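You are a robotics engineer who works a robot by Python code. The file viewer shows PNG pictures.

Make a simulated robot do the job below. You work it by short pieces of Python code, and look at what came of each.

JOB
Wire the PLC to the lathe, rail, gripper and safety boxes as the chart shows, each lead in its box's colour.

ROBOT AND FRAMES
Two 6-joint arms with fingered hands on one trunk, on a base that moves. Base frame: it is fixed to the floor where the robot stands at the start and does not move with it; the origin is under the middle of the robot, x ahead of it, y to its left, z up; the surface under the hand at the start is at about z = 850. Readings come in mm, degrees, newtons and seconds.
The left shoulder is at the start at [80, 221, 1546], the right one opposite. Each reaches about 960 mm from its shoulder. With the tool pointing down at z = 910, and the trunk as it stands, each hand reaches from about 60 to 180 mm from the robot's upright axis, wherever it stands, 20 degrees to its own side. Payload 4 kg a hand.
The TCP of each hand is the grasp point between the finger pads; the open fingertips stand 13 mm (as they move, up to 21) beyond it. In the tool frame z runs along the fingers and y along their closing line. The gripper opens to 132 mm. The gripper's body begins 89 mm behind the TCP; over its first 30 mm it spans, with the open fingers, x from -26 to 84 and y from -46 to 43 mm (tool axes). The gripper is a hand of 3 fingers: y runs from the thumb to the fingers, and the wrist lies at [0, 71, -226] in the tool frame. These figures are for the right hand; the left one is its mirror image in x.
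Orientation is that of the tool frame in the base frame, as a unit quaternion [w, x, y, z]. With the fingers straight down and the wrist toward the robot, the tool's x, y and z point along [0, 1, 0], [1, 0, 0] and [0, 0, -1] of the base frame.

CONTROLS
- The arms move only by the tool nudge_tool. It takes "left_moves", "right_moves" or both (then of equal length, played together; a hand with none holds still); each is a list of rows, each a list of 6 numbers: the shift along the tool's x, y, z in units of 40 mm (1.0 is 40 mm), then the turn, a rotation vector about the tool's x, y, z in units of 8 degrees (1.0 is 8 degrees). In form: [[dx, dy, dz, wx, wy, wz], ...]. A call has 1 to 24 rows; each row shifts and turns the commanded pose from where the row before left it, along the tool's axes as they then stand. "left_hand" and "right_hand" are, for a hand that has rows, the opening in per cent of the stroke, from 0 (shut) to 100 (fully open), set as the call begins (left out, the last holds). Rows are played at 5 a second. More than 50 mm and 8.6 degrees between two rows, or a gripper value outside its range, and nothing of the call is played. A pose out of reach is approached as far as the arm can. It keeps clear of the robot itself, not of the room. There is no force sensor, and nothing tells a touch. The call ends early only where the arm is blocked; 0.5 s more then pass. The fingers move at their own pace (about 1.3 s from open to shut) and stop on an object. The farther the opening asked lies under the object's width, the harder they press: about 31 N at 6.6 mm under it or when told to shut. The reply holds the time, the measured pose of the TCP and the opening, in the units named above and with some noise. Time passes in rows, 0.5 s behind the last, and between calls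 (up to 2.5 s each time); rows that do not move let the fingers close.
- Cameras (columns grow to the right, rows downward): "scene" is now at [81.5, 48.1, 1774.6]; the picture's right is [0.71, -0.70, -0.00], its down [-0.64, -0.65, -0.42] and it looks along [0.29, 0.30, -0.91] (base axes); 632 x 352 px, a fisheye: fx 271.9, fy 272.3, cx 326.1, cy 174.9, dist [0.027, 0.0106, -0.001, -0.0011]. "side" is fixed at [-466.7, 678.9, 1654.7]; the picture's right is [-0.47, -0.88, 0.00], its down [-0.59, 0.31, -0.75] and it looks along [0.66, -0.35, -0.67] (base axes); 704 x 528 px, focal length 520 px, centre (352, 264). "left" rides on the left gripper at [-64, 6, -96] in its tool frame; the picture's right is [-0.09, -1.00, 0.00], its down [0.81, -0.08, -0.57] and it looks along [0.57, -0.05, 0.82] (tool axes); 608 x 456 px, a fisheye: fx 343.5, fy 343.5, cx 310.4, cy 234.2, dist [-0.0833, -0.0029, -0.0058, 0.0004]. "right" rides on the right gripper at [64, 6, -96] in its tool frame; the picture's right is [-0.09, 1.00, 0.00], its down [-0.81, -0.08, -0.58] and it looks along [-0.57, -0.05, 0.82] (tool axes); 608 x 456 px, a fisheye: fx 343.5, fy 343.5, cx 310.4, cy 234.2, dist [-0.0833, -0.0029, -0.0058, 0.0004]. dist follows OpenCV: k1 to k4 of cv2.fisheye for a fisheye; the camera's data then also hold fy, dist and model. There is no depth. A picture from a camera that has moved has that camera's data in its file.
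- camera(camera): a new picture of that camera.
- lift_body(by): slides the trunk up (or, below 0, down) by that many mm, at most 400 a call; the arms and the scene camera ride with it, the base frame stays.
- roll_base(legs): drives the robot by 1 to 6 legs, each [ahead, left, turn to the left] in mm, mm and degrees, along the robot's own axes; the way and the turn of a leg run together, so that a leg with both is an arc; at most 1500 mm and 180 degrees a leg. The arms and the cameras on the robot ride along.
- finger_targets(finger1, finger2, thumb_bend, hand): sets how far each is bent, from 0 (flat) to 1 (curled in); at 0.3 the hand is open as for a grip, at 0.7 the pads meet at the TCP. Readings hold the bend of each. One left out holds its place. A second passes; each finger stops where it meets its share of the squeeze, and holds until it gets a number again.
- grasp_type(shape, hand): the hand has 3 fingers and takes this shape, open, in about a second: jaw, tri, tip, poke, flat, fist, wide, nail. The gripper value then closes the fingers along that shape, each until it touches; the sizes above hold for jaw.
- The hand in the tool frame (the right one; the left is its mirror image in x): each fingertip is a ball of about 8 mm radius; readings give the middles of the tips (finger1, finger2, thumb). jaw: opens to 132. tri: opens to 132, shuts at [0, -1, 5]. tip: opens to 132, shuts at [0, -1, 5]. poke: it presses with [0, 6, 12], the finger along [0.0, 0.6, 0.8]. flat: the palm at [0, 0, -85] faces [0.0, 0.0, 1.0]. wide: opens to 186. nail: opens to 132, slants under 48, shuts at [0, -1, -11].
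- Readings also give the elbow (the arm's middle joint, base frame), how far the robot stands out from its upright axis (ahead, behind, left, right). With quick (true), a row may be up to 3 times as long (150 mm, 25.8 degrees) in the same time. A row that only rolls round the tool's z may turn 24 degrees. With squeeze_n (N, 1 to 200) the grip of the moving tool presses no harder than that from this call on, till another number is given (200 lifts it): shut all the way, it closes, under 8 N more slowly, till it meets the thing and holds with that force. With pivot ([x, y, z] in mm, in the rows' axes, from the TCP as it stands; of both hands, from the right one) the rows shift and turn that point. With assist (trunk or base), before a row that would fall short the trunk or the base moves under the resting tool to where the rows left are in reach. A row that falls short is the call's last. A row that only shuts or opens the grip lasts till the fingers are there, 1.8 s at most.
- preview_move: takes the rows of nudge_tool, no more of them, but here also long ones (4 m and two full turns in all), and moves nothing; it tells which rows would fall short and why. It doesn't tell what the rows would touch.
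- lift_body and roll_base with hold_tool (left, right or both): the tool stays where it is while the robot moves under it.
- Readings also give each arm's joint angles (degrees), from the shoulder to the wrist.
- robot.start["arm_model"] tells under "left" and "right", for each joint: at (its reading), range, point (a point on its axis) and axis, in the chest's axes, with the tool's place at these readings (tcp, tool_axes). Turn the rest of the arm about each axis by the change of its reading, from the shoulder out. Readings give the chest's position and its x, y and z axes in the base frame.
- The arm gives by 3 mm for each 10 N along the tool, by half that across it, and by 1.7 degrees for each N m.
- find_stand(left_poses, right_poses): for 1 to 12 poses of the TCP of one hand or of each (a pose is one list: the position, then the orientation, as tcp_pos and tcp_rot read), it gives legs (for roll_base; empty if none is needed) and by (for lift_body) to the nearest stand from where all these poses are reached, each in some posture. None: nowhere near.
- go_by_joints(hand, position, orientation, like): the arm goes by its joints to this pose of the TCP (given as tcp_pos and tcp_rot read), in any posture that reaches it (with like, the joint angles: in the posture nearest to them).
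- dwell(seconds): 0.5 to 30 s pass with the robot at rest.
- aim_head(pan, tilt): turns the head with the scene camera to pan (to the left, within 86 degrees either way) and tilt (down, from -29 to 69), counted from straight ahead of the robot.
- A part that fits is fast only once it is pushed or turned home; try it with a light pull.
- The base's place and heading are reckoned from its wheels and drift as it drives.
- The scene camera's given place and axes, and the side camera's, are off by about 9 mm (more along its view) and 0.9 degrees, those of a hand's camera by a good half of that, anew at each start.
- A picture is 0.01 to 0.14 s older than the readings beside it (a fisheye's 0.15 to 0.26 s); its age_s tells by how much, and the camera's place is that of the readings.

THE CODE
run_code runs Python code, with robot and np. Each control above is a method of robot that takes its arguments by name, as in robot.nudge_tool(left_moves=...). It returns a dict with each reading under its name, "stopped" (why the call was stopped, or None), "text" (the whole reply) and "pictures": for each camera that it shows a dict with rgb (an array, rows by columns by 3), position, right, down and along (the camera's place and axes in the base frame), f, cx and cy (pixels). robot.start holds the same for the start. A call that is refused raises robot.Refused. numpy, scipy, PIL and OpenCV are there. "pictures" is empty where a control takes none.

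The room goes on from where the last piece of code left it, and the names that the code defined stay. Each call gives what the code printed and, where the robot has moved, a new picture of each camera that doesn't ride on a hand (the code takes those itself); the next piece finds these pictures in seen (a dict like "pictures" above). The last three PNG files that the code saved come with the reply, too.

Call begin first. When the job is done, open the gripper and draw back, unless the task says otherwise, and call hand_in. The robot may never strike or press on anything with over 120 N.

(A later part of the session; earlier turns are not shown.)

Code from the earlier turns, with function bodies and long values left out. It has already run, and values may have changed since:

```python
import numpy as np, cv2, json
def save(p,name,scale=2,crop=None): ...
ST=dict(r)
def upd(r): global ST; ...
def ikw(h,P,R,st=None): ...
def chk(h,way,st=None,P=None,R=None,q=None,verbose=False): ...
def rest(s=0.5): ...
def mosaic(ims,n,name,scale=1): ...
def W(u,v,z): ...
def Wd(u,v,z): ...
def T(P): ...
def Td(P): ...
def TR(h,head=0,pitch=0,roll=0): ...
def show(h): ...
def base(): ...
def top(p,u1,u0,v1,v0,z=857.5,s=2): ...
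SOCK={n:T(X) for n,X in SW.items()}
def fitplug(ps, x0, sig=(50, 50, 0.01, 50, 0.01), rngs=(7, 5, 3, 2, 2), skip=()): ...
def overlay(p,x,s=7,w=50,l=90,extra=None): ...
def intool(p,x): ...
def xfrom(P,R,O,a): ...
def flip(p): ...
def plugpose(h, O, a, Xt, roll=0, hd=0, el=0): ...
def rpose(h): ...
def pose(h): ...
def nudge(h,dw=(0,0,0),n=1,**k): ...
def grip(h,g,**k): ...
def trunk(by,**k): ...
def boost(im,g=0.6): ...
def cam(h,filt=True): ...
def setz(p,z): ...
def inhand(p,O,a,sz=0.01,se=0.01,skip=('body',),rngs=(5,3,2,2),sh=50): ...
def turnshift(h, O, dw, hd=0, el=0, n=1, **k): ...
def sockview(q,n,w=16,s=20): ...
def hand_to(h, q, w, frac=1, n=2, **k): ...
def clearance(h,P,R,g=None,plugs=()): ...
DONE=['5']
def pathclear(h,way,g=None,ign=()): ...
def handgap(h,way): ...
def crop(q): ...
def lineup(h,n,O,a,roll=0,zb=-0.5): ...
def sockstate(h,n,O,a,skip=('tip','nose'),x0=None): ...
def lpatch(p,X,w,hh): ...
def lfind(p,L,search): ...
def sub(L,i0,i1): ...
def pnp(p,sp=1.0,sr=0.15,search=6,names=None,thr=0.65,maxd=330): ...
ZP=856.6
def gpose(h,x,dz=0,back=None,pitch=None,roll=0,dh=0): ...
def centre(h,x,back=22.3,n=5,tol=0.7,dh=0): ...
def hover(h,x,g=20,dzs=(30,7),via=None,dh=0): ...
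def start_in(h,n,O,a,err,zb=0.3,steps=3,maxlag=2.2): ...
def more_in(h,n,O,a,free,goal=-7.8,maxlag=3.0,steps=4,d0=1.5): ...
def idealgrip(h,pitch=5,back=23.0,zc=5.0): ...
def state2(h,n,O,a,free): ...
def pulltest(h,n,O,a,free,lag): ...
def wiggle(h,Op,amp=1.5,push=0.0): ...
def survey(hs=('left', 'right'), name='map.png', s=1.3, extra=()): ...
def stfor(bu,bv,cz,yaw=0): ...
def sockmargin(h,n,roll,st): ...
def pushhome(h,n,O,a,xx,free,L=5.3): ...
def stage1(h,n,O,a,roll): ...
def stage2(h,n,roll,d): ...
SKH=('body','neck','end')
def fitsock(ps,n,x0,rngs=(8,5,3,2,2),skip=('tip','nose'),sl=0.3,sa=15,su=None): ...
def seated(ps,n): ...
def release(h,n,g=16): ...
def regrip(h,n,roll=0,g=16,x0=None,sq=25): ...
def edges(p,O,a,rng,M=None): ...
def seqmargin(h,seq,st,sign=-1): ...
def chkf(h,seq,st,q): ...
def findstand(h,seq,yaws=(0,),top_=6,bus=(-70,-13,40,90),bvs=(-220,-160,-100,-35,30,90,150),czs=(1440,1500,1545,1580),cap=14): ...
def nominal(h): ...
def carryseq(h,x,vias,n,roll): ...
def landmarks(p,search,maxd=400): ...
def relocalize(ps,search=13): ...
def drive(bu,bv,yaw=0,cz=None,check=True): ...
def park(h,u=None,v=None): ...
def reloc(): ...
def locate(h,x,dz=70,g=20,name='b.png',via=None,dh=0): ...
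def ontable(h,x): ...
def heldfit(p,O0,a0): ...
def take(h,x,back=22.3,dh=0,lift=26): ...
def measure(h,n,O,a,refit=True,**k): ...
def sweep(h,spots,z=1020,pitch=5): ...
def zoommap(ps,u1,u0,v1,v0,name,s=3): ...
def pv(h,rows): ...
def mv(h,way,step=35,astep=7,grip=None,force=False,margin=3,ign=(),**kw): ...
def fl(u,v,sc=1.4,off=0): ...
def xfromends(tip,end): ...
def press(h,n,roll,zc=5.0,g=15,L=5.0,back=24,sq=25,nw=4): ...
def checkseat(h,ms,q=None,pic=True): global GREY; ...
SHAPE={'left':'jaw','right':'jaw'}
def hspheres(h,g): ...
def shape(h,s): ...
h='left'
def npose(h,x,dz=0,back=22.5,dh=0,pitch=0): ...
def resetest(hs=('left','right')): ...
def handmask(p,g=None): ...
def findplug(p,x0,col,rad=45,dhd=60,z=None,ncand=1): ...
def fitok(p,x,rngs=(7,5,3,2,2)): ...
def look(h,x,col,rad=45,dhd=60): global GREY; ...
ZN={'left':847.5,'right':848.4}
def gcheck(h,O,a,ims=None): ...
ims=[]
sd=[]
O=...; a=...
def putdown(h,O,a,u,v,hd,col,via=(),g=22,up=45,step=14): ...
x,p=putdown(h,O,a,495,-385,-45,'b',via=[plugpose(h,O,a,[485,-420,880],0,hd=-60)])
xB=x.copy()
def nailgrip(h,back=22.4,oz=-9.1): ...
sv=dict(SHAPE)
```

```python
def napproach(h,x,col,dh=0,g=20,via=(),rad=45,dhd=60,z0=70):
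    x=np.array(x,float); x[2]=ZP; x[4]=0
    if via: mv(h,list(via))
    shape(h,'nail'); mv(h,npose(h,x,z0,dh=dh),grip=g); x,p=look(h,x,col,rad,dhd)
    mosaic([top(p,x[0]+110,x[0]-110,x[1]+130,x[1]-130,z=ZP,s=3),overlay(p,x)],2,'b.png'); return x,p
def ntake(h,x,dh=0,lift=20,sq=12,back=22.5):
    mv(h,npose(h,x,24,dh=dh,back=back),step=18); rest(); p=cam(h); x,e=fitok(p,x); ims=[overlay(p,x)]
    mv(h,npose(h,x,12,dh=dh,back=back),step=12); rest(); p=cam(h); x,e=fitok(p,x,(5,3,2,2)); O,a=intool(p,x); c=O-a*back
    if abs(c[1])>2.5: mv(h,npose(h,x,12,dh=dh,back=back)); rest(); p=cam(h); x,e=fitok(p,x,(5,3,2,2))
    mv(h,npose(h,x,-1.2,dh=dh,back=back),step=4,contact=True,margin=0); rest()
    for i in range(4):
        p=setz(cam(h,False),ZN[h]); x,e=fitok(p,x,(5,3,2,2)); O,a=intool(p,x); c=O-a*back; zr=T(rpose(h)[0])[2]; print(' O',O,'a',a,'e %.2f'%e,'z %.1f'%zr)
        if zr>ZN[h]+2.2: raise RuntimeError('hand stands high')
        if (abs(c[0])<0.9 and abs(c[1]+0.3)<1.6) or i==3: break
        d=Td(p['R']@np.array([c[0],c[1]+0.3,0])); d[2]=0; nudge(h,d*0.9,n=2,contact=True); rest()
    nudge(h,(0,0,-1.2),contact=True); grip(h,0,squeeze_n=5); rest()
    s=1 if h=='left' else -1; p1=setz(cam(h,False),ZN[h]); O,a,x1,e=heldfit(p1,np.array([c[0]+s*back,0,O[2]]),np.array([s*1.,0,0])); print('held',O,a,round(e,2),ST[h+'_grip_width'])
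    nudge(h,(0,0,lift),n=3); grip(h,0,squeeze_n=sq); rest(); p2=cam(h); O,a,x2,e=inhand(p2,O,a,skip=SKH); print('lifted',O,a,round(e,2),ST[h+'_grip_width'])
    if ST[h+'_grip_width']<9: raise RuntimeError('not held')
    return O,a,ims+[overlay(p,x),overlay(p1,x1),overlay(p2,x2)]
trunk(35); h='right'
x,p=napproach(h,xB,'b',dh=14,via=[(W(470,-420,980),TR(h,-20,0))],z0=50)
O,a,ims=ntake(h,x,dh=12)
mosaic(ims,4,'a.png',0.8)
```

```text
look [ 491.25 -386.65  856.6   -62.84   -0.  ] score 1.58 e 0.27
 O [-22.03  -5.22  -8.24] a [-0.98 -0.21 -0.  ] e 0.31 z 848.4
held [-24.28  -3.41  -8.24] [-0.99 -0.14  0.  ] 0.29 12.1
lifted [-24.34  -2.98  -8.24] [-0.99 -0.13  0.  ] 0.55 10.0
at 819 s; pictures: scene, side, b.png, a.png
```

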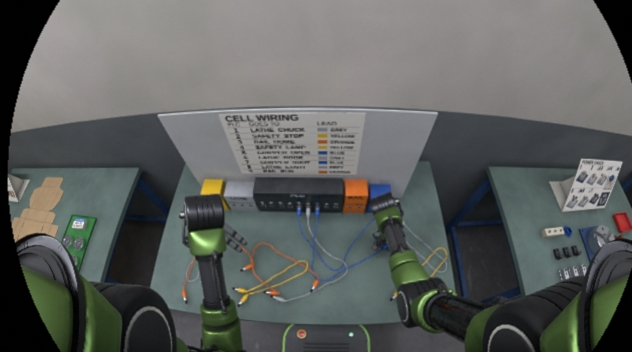

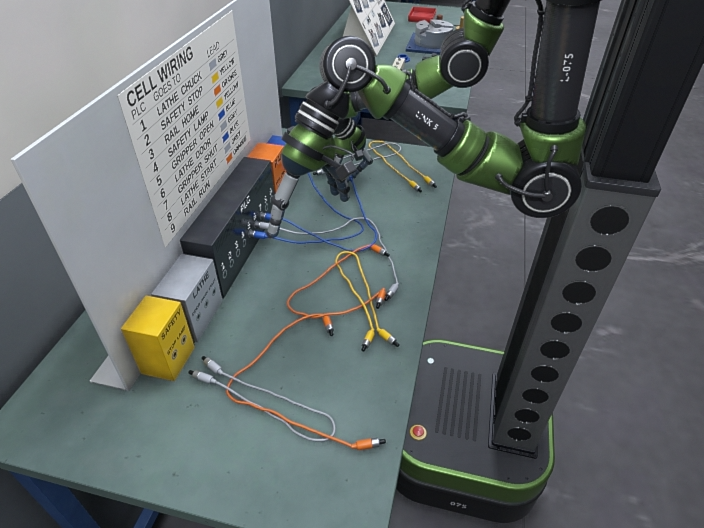

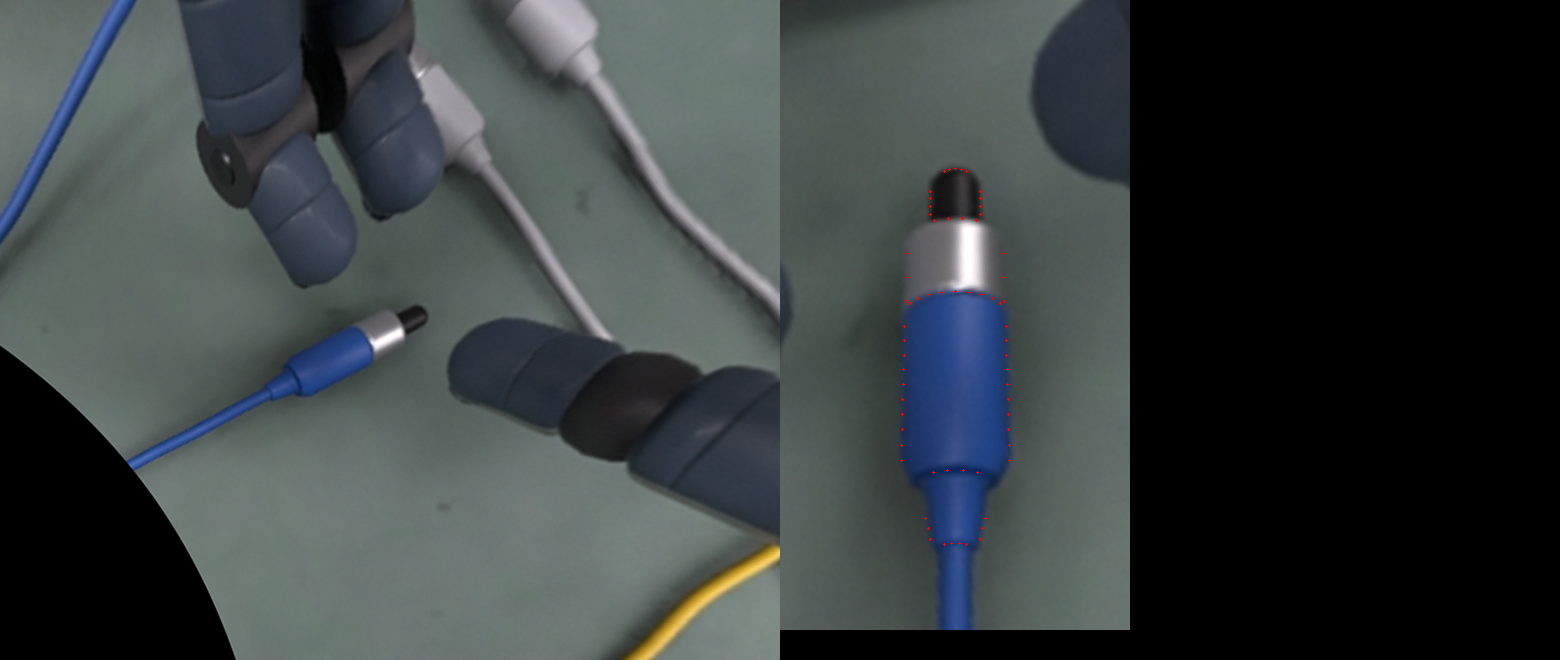

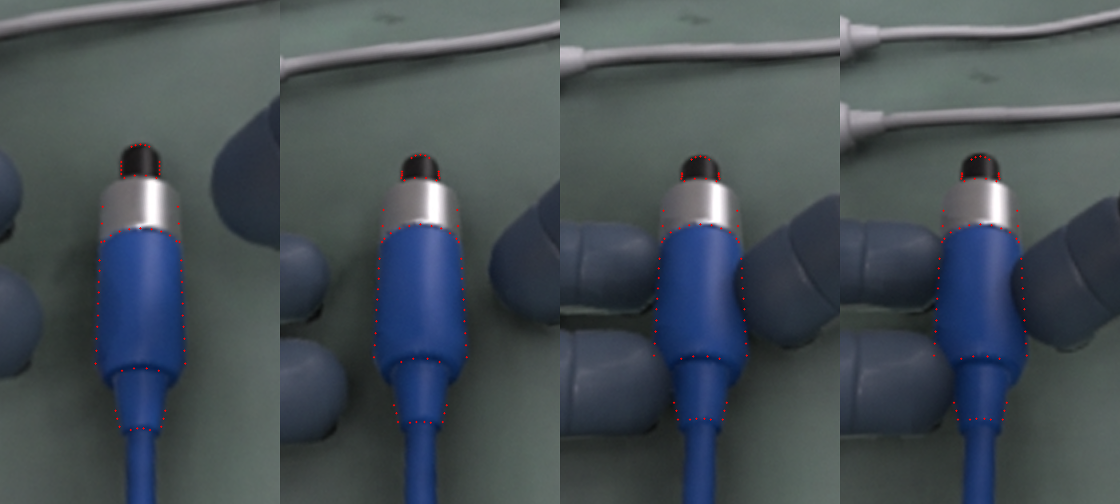

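```python
ims=[]
for (u,v,z,hd) in ((520,-440,888,-50),(545,-480,888,-45),(545,-400,895,-15)):
    try: mv(h,plugpose(h,O,a,[u,v,z],0,hd=hd,el=2),step=9,astep=4)
    except RuntimeError as e: print(e); break
    O,a,ok=gcheck(h,O,a,ims)
    if not ok: break
mosaic(ims,4,'a.png',1); show(h)
```

```text
grip [-24.26  -3.09  -8.24] [-0.99 -0.13  0.  ] e 0.57 w 10.0 at [ 519.98 -440.31  888.46  -50.37    1.94]
  grip [-24.24  -3.12  -8.24] [-0.99 -0.13  0.  ] e 0.58 w 10.0 at [ 544.34 -480.83  887.94  -45.2     1.97]
  grip [-24.1   -2.77  -8.25] [-0.99 -0.12  0.  ] e 0.47 w 10.1 at [ 544.91 -399.34  895.47  -14.13    2.06]
right UVZ [ 521.77 -393.7   885.9 ] head -7.5 z [ 0.04 -0.01 -1.  ] grip 10.1 q [-7.0, 7.4, 0.0, 70.7, -39.3, -88.4, -70.2]
at 830 s; pictures: scene, side, a.png
```

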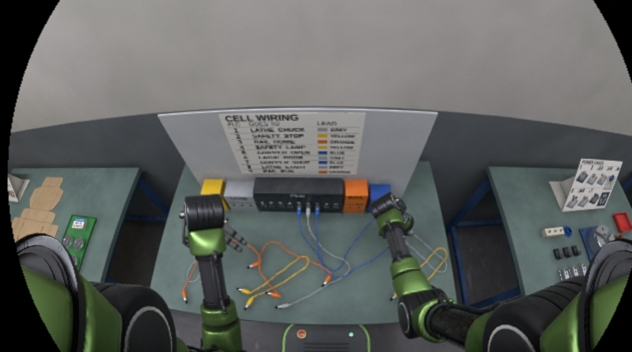

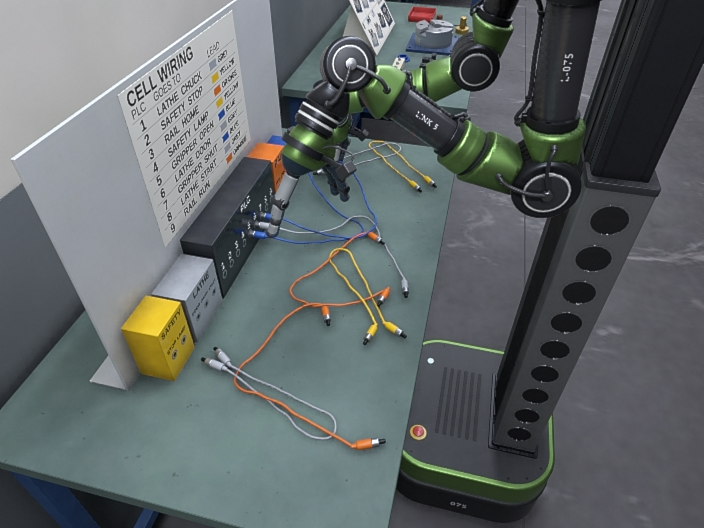

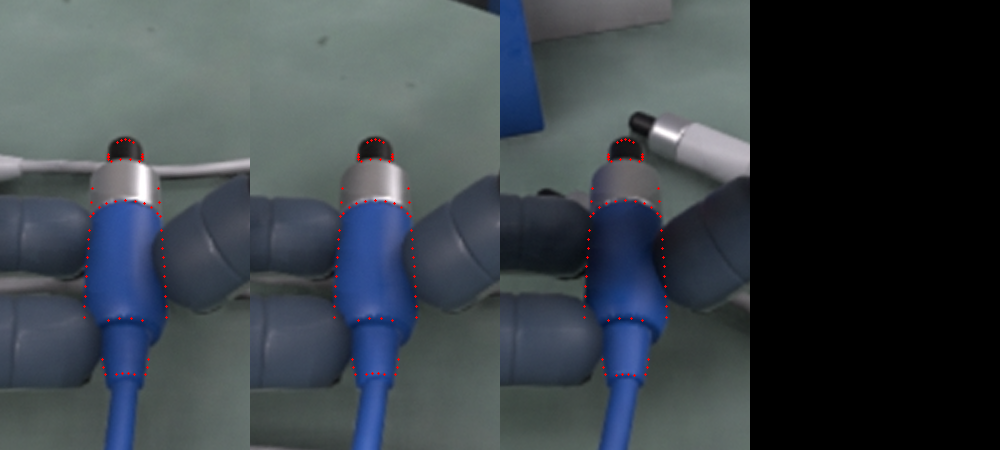

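```python
x,p=putdown(h,O,a,515,-360,-35,'b',via=[plugpose(h,O,a,[520,-365,885],0,hd=-30)])
print(ikw(h,*npose(h,x,24))[0])
O,a,ims=ntake(h,x,dh=2,back=22.0)
mosaic(ims,4,'a.png',0.8)
```

```text
look [ 504.82 -361.95  856.6   -58.63   -0.  ] score 1.57 e 0.30
(np.float64(5.15785996530181), array([  -8.59,   14.98,    0.  ,   57.74,  -15.45, -109.84,  -23.16]))
 O [-21.47  -1.01  -8.16] a [-1.   -0.03  0.  ] e 0.34 z 849.3
held [-22.18  -1.4   -8.16] [-1.   -0.04 -0.  ] 0.32 12.4
lifted [-21.98  -1.38  -8.16] [-1.   -0.04 -0.  ] 0.45 10.7
at 847 s; pictures: scene, side, a.png
```

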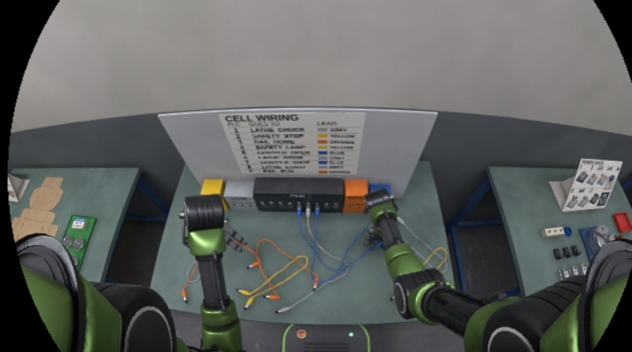

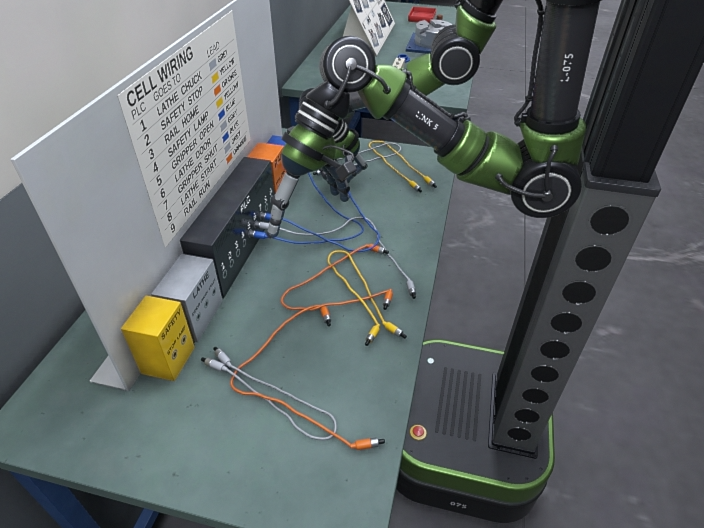

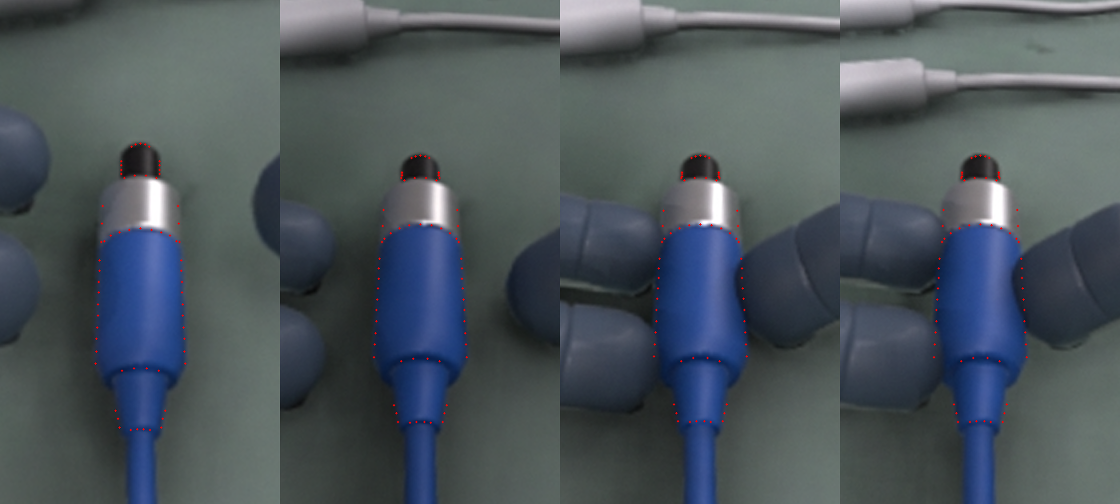

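```python
n='SHUT'; roll=28; GREY=False
mv(h,[plugpose(h,O,a,[530,-370,895],10,hd=-25),plugpose(h,O,a,SOCK[n]+[-70,0,8],roll)],step=12,astep=4)
ims0=[]; O,a,ok=gcheck(h,O,a,ims0)
if ok:
    q,x,err,O,a,d,ims=stage1(h,n,O,a,roll)
    mosaic(ims+ims0,5,'a.png',1.4)
```

```text
grip [-22.17  -1.47  -8.2 ] [-1.   -0.06 -0.01] e 0.50 w 10.8 at [ 563.77 -365.59  908.72   -1.12    0.05]
SHUT err [-42.15  -2.17  -0.46  -0.61   0.01] O [-21.9   -1.66  -8.31] a [-0.07 -0.02] e 0.58 ['8', 'SHUT', 't7', 't8', 'tOPEN', 'tSHUT', 'tGRIPPERa', 'tGRIPPERb'] (array([-0.13, -1.74, -0.68]), 0.07, array([0.17, 0.27, 0.21])) w 10.9
SHUT err [-26.53  -1.35   0.02  -1.23  -0.09] O [-20.91  -2.32  -8.68] a [-0.09 -0.03] e 0.70 ['8', 'SHUT', 't7', 't8', 'tOPEN', 'tSHUT', 'tGRIPPERa', 'tGRIPPERb', 'tRA'] (array([-0.06, -1.83, -0.58]), 0.09, array([0.13, 0.23, 0.17])) w 10.3
SHUT err [-17.07  -0.9    0.27  -0.1   -0.11] O [-20.86  -2.34  -8.69] a [-0.09 -0.03] e 0.69 ['8', '9', 't8', 't9', 'tSHUT', 'tGRIPPERb', 'tRA'] (array([ 0.24, -1.68, -0.76]), 0.08, array([0.18, 0.38, 0.2 ])) w 10.2
SHUT err [-17.07   0.02   0.51  -0.26  -0.08] O [-20.8   -2.45  -8.75] a [-0.09 -0.03] e 0.72 ['8', '9', 't8', 't9', 'tSHUT', 'tGRIPPERa', 'tGRIPPERb', 'tRA'] (array([ 0.24, -1.86, -0.47]), 0.08, array([0.17, 0.34, 0.18])) w 10.2
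SHUT err [-14.01  -0.2    0.96  -0.53  -0.01] O [-20.72  -2.57  -8.82] a [-0.09 -0.03] e 0.73 ['8', '9', 'SHUT', 't8', 't9', 'tSHUT', 'tGRIPPERb', 'tRA'] (array([ 0.12, -2.16, -0.29]), 0.11, array([0.13, 0.27, 0.18])) w 10.0
SHUT err [-12.76  -0.04   0.08  -0.31  -0.05] O [-20.22  -2.64  -8.87] a [-0.09 -0.03] e 0.85 ['8', '9', 'SHUT', 't8', 't9', 'tSHUT', 'tGRIPPERb'] (array([-0.36, -1.85, -0.85]), 0.07, array([0.12, 0.25, 0.17])) w 10.3
    lag [-0.26  0.29 -0.88  0.04 -0.04] progress 1.25
SHUT err [-11.82   0.08  -0.07  -0.75  -0.18] O [-20.18  -2.54  -8.81] a [-0.1  -0.03] e 1.19 ['8', '9', 'SHUT', 't8', 't9', 'tSHUT', 'tGRIPPERb'] (array([-0.34, -1.63, -0.41]), 0.06, array([0.11, 0.26, 0.17])) w 9.6
    lag [-1.27  0.3  -1.03 -0.05 -0.16] progress 0.94
SHUT err [-10.91   0.31  -0.56  -0.39  -0.15] O [-20.35  -2.4   -8.74] a [-0.09 -0.03] e 1.13 ['8', '9', 't8', 't9', 'tSHUT', 'tGRIPPERb'] (array([-1.4 , -2.12, -1.06]), 0.05, array([0.18, 0.42, 0.21])) w 9.6
    lag [-2.52  0.36 -1.52 -0.07 -0.14] progress 0.91
SHUT err [-10.33   0.24  -0.5   -0.45  -0.24] O [-19.87  -2.42  -8.75] a [-0.09 -0.03] e 1.00 ['8', '9', 't8', 't9', 'tSHUT', 'tGRIPPERb'] (array([-1.66, -1.81, -1.3 ]), 0.07, array([0.18, 0.45, 0.22])) w 9.6
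    lag [-2.96  0.34 -1.46 -0.06 -0.23]
at 869 s; pictures: scene, side, a.png
```

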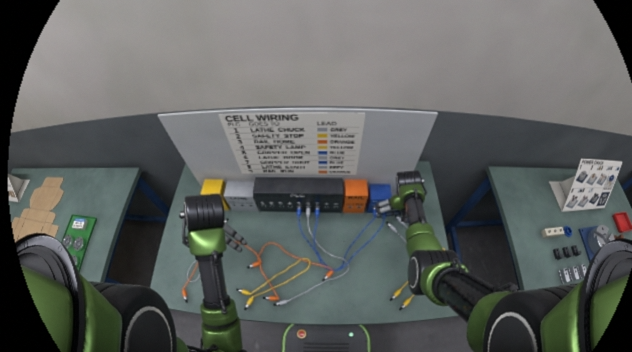

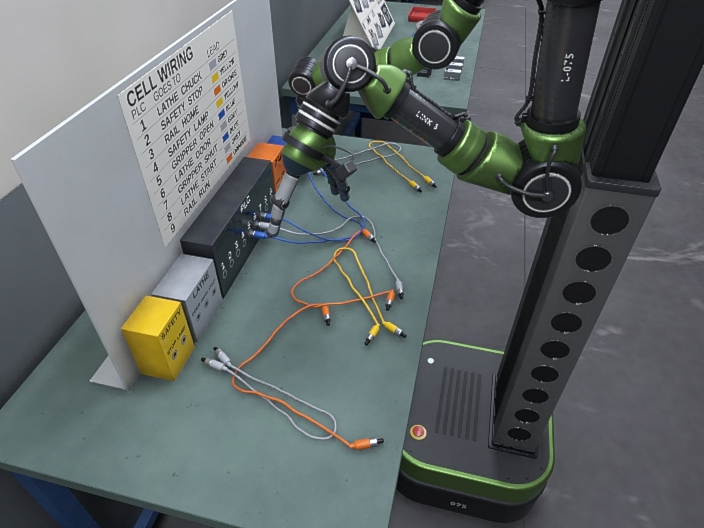

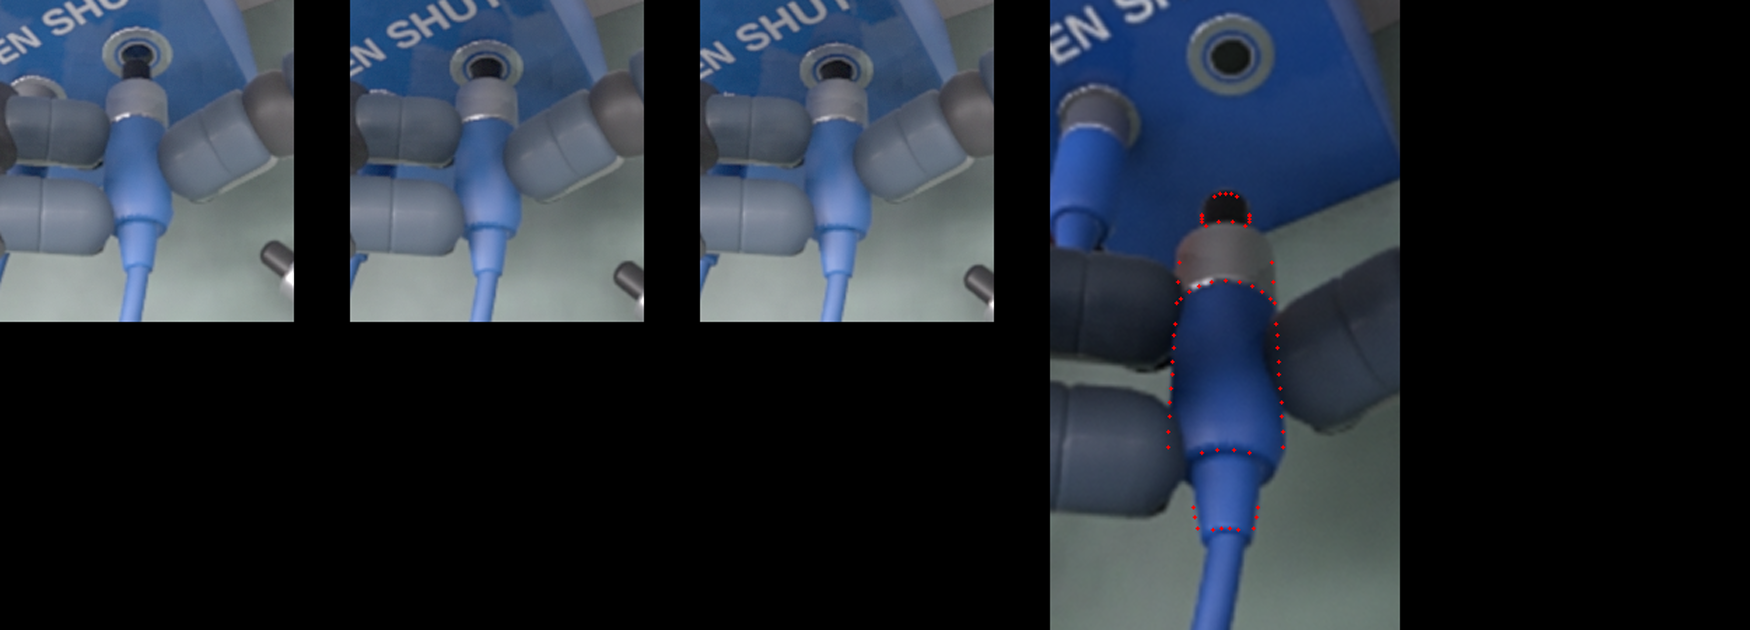

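```python
nudge(h,(-1.5,0,0),contact=True)
for cand in ((520,-200,960,-50,15),(500,-180,980,-50,15),(480,-150,980,-45,15)):
    try: mv('left',(W(*cand[:3]),TR('left',cand[3],cand[4]))); break
    except RuntimeError as e: print(e)
rest(); pl=cam('left'); ql,o,inf=pnp(pl,sp=2,maxd=400); print(inf,list(o))
qr,o,inf=pnp(cam(h),sp=2); print(inf,list(o))
x0=xfrom(qr['P'],qr['R'],O,a)
x2,e,E=fitplug([qr,ql],x0,sig=(50,50,50,50,50),rngs=(7,5,3,2,2),skip=('tip','nose','body')); print(x0-np.r_[SOCK[n],0,0],x2-np.r_[SOCK[n],0,0],e,intool(qr,x2))
mosaic([boost(overlay(qr,x2)),boost(overlay(ql,x2)),boost(flip(pl))],3,'a.png',1)
```

```text
{'d': array([-2.27, -1.5 , -0.35]), 'r': array([-0.25, -0.1 ,  0.09]), 'rms': 0.09, 'sd': array([0.23, 0.3 , 0.42])} ['8', '9', 'HOME', 'RUN', 't7', 't8', 't9', 'tHOME', 'tRUN', 'tOPEN', 'tGRIPPERa', 'tRA']
{'d': array([-0.51, -2.2 , -0.35]), 'r': array([ 0.06, -0.02, -0.03]), 'rms': 0.05, 'sd': array([0.17, 0.42, 0.21])} ['8', '9', 't8', 't9', 'tSHUT', 'tGRIPPERb']
[-9.23 -0.59  0.13 -0.61 -0.16] [-7.71  0.16 -0.66 -1.92  5.28] 0.4602697321799454 (array([-22.29,  -2.41,  -7.81]), array([-0.99, -0.07, -0.12]))
at 876 s; pictures: scene, side, a.png
```

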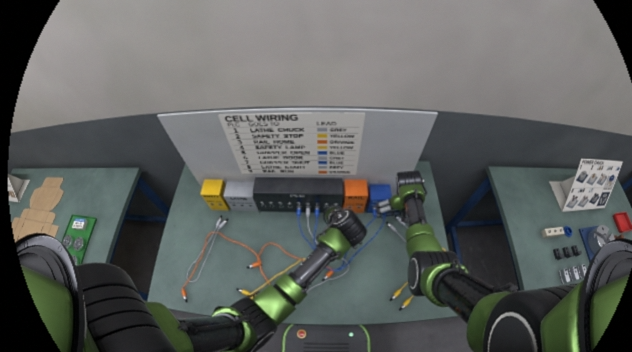

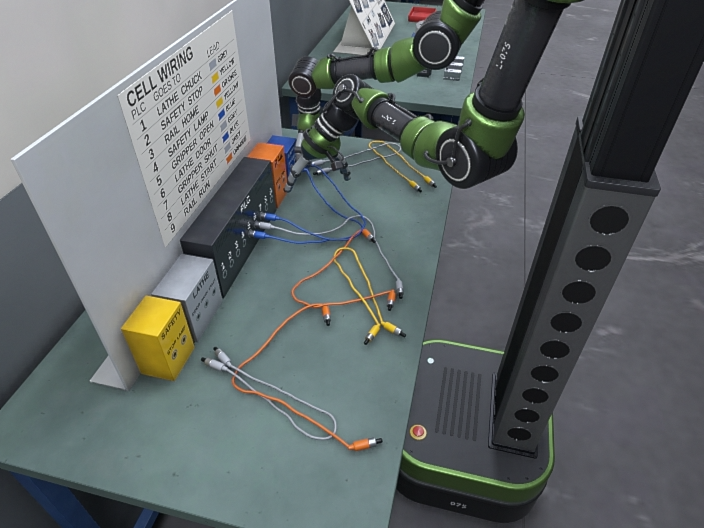

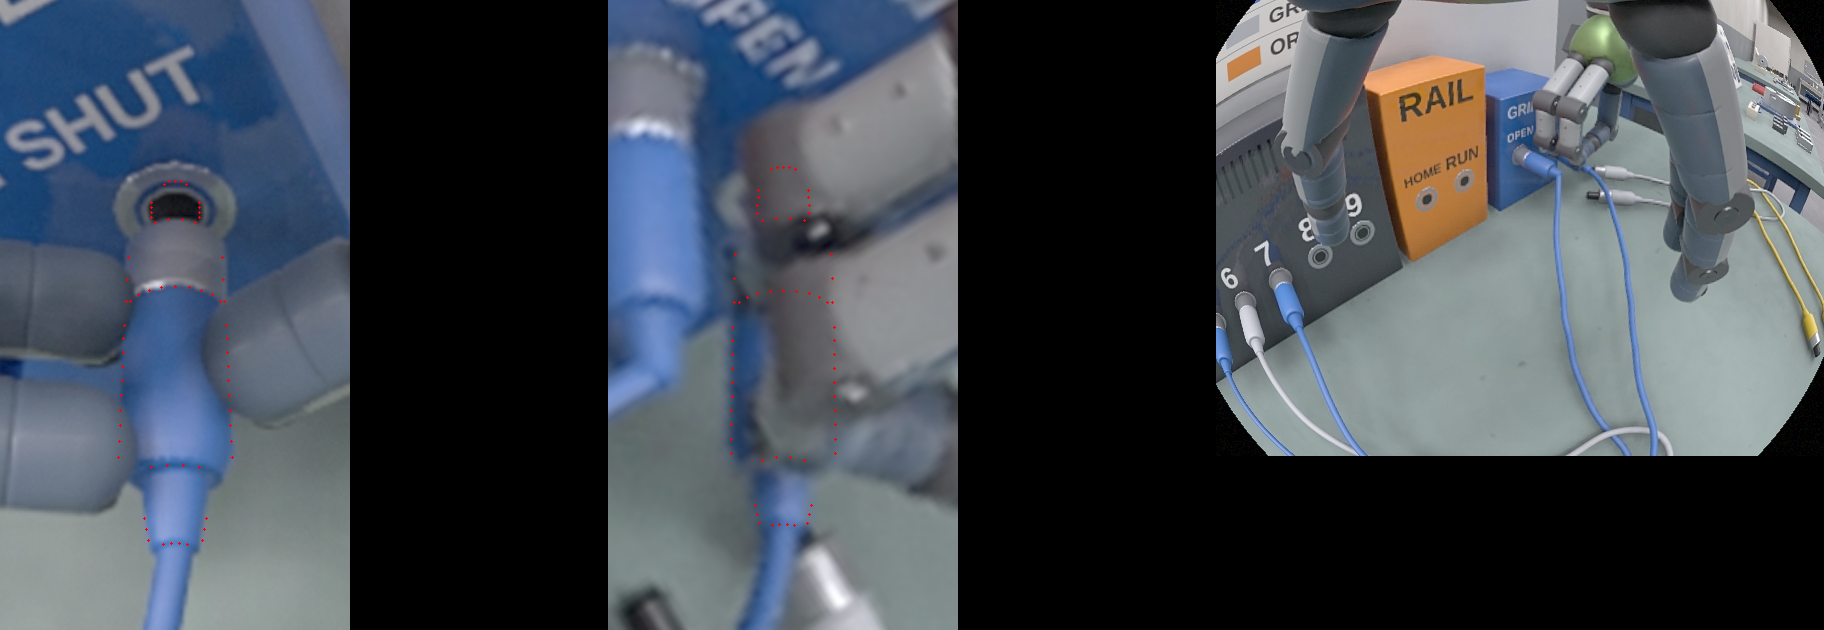

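```python
O,a=intool(qr,x2); a/=np.linalg.norm(a)
free=np.array([-0.1,-1.9,-0.5])
turnshift(h,O+a*8,[0.5,0,0],1.9,-3.5,n=3,contact=True)
ims=[]
for i in range(2):
    wiggle(h,O+a*8,amp=1.0,push=1.0); rest(); q,o,inf=pnp(cam(h),sp=2)
    xx,e,E=fitsock([q],n,xfrom(q['P'],q['R'],O,a),rngs=(5,3,2,2),skip=('tip','nose','body'),sl=0.3,sa=10); lag=Td(q['P']-pose(h)[0])-free
    print(xx-np.r_[SOCK[n],0,0],round(e,2),intool(q,xx),'lag',lag,ST[h+'_grip_width'],clearance(h,q['P'],q['R'],10,DONE)); ims.append(boost(overlay(q,xx)))
    if lag[0]<-3 or ST[h+'_grip_width']<8.5: break
mosaic(ims,3,'a.png',1)
```

```text
[-5.78 -0.05 -0.63 -0.4   5.15] 0.28 (array([-22.6 ,  -2.09,  -7.59]), array([-0.98, -0.05, -0.18])) lag [-0.66 -1.02 -0.63] 9.2 {'box': np.float64(5.961299463439882), 'board': np.float64(12.52884444485801), 'table': np.float64(38.53115808995892), 'plug': np.float64(7.4876855469884696)}
[-5.47  0.03 -0.75 -1.67  6.03] 0.27 (array([-22.33,  -2.62,  -7.86]), array([-0.98, -0.06, -0.2 ])) lag [-1.14 -0.38 -0.86] 9.2 {'box': np.float64(5.6895208701827045), 'board': np.float64(13.003000572056294), 'table': np.float64(38.51694232524983), 'plug': np.float64(6.875247610820544)}
at 888 s; pictures: scene, side, a.png
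```

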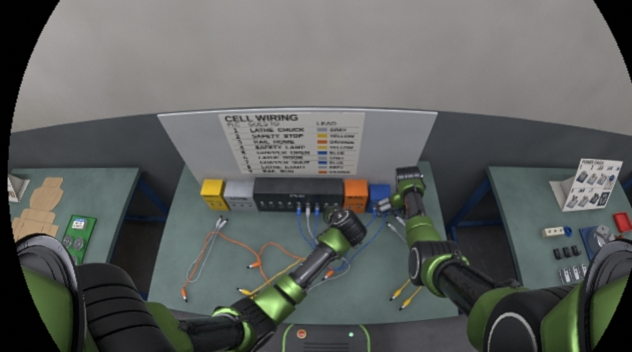

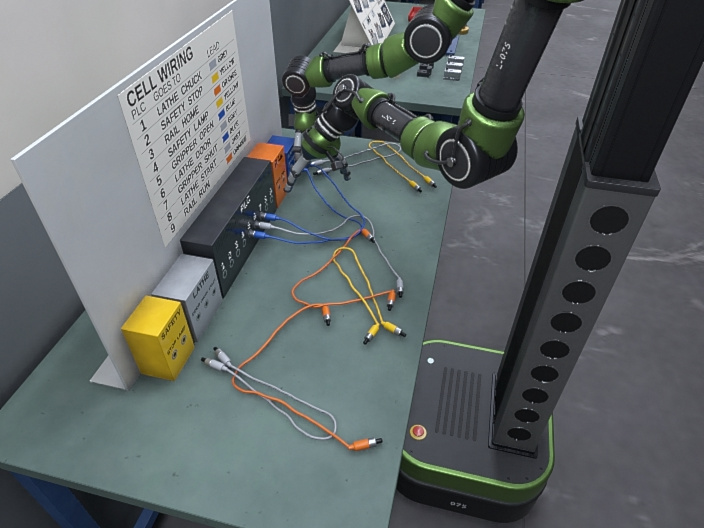

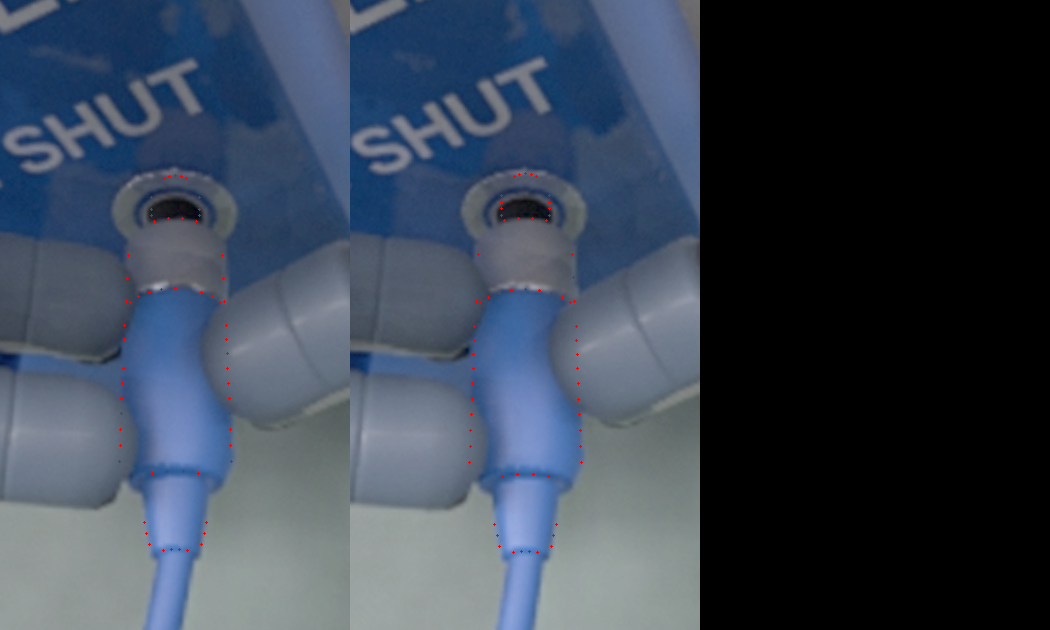

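```python
def tojaw(h,n,roll,xx):
    grip(h,21); rest(); P,R=pose(h); nudge(h,Td(-R[:,2]*14)+[-1,0,0],n=3,contact=True); rest(); resetest([h])
    q,o,inf=pnp(cam(h),sp=2); x1,e,E=fitsock([q],n,xx,rngs=(7,5,3,2,2),skip=('tip','nose','end'),sl=0.2,sa=4); print('let go',x1-np.r_[SOCK[n],0,0],round(e,2)); im=boost(overlay(q,x1,s=6))
    if e>0.6 or e<0.02 or abs(x1[0]-xx[0])>4: save(im,'a.png',1); raise RuntimeError('plug not where expected')
    w=plugpose(h,*idealgrip(h),x1[:3],roll); SHAPE[h]='jaw'
    try: mv(h,(w[0]-w[1][:,2]*38+Wd(-5,0,0),w[1]),step=15,astep=4)
    finally: SHAPE[h]='nail'
    shape(h,'jaw'); grip(h,16); rest(); q,o,inf=pnp(cam(h),sp=2); hand_to(h,q,(w[0]-w[1][:,2]*12,w[1]),n=3); return x1,im
def finish(h,n,roll,x0):
    q,xx,O,a,free,ims=regrip(h,n,roll,x0=x0)
    q,err,lag,im2=pushhome(h,n,O,a,xx,free); ims.append(im2[-1])
    if err[0]>-1.5:
        nudge(h,(lag[0]-1.2,0.7*lag[1],0.7*lag[2]),n=3,contact=True); q,err,lag2,slip=state2(h,n,O,a,free)   # light pull
        nudge(h,(-lag2[0]*-1+4.5,0,0),n=3,contact=True); wiggle(h,O+a*4,amp=1.0,push=0.3); q,err,lag,slip=state2(h,n,O,a,free)  # seat again
        nudge(h,(lag[0]+0.8,0,0),n=2,contact=True); grip(h,15); rest(); P,R=pose(h); nudge(h,Td(-R[:,2]*20)+[-3,0,0],n=4); rest(); q,o,inf=pnp(cam(h),names=[m for m in SOCK if m not in DONE and m!=n],sp=2)
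        xx,e=seated([q],n); print('SEATED',n,xx-np.r_[SOCK[n],0,0],round(e,2)); DONE.append(n); ims.append(boost(overlay(q,xx,s=6)))
    else: print('NOT HOME'); nudge(h,(lag[0]+1,0,0),contact=True)
    return q,xx,O,a,free,ims
mv('left',(W(430,50,1030),TR('left',-30,5)))
nudge(h,(-0.8,0,0),contact=True)
x1,im=tojaw(h,n,20,xx)
q,xx,O,a,free,ims=finish(h,n,20,x1)
mosaic([im]+ims,6,'a.png',1)
```

```text
let go [-6.41  0.11 -0.19 -1.15  3.4 ] 0.34
free plug [-6.1   0.08 -0.42 -1.8   4.13] 0.29
before closing [-6.32  0.2  -0.41 -1.59  3.88] 0.31 (array([-23.1 ,  -0.22,   7.5 ]), array([-1.  , -0.02,  0.08]))
closed [-6.27  0.41  0.03 -3.34  0.39] 0.23 [-23.5    0.02   6.92] [-0.99 -0.07  0.13] 10.6
  plug [-5.67  0.18 -0.33 -0.41 -0.17] e 0.26 slip -0.46 lag [-3.16  0.6  -0.53] w 10.7 7
  plug [-2.74  0.17 -0.67  0.12 -0.28] e 0.37 slip -0.31 lag [-3.52  0.56 -0.82] w 11.3 7
  plug [-0.08  0.03 -0.12 -0.18 -0.13] e 0.25 slip -0.29 lag [-3.69  0.78 -0.33] w 11.2 7
  plug [-0.28 -0.    0.06  0.01 -0.23] e 0.23 slip -0.54 lag [-5.24  1.04 -0.11] w 10.5 7
  plug [-0.7  -0.1   0.7  -0.34  0.17] e 0.29 slip -0.29 lag [0.49 0.87 0.44] w 10.2 7
  plug [-0.24  0.15 -0.63 -0.3  -0.21] e 0.32 slip -0.45 lag [-4.15  0.98 -0.73] w 9.9 7
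SEATED SHUT [-0.78  0.07  0.07 -0.1  -0.  ] 0.23
at 934 s; pictures: scene, side, a.png
```

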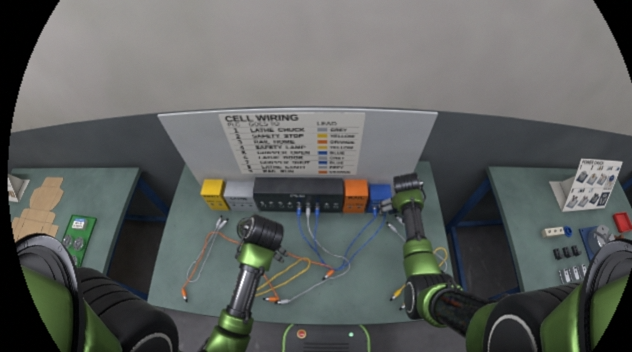

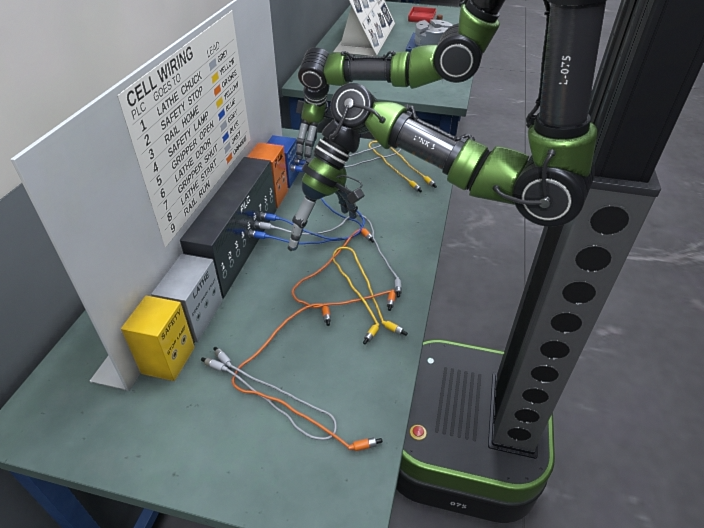

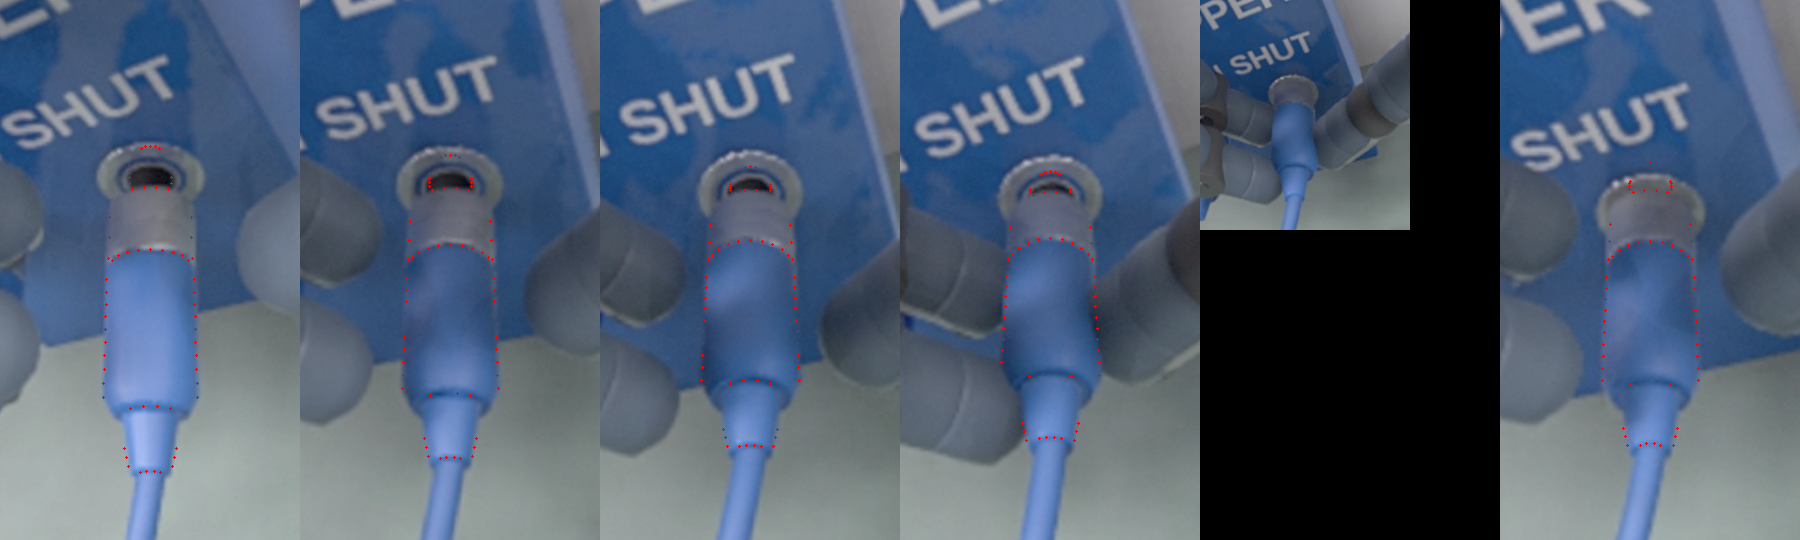

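```python
nudge('right',(-8,0,15),n=2); mv('right',(W(595,-348,950),TR('right',0,3)),grip=100,step=20)
i1=checkseat('right',['OPEN','SHUT'])
mv('right',(W(520,-420,1030),TR('right',10,5)))
shape('left','jaw'); mv('left',[(W(540,-75,990),TR('left',-10,3)),(W(595,-75,950),TR('left',-5,3))],step=25,grip=100)
i2=checkseat('left','567')
mosaic([i1,i2],2,'a.png',1.5)
```

```text
seat {'OPEN': (-0.18, 0.33), 'SHUT': (-0.6, 0.26)}
seat {'5': (-0.39, 0.29), '6': (-0.41, 0.3), '7': (-0.34, 0.36)}
at 942 s; pictures: scene, side, a.png
```

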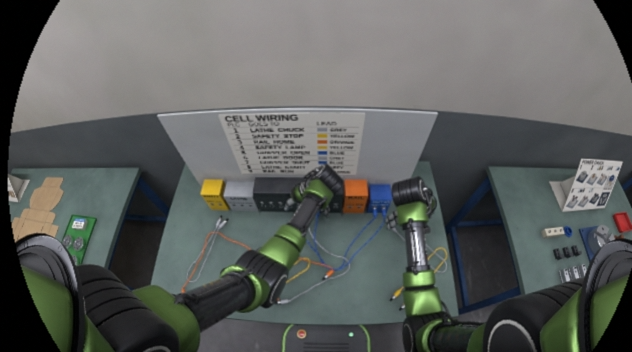

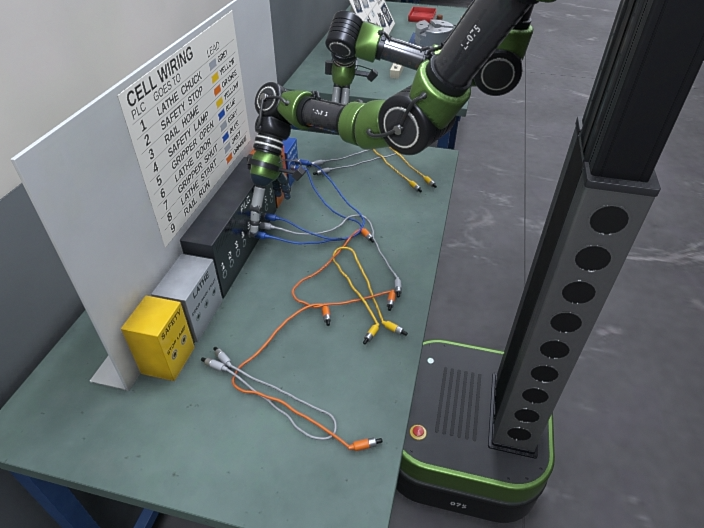

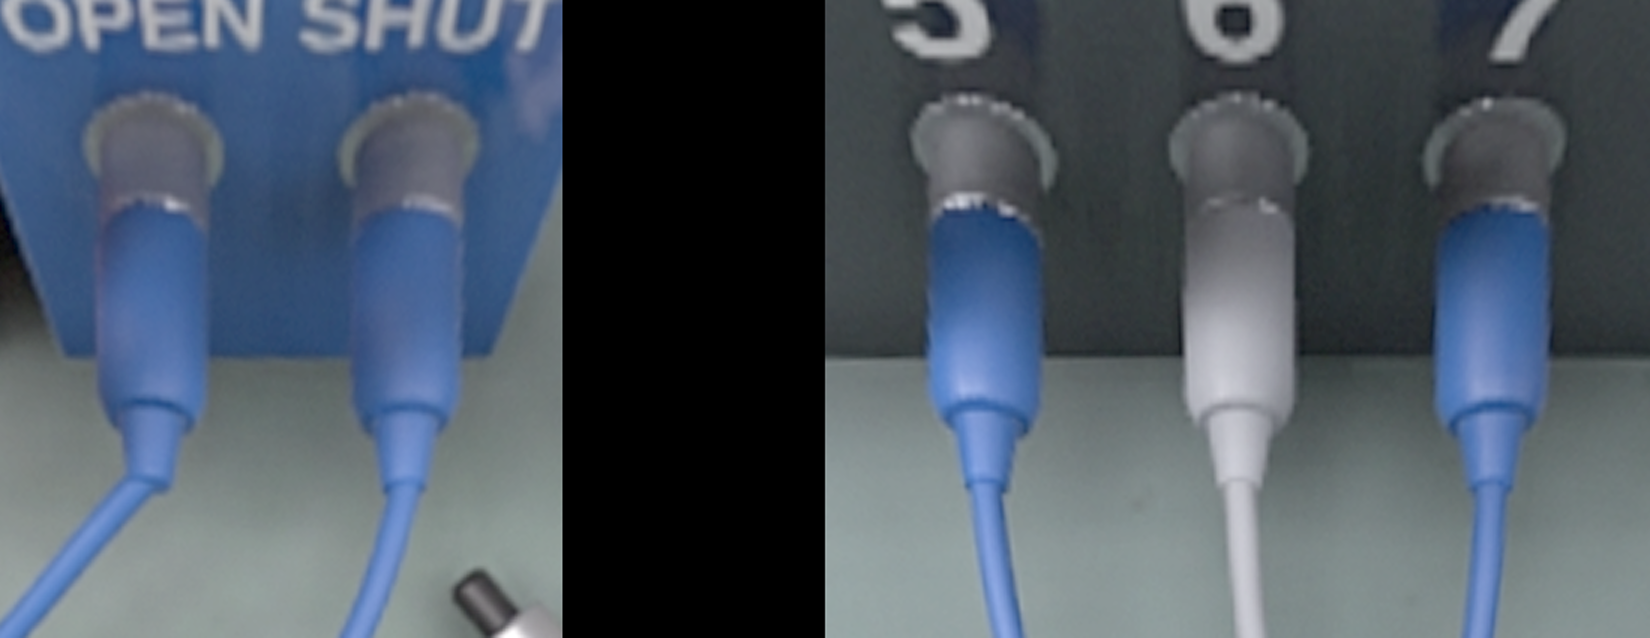

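```python
nudge('left',(-40,0,50),n=3)
ps=sweep('left',[(480,-150),(400,-120),(390,10),(470,120),(370,160),(390,300),(500,330),(400,430)])
zoommap(ps,650,200,540,-280,'a.png',s=2.3)
```

```text
at 960 s; pictures: scene, side, a.png
```

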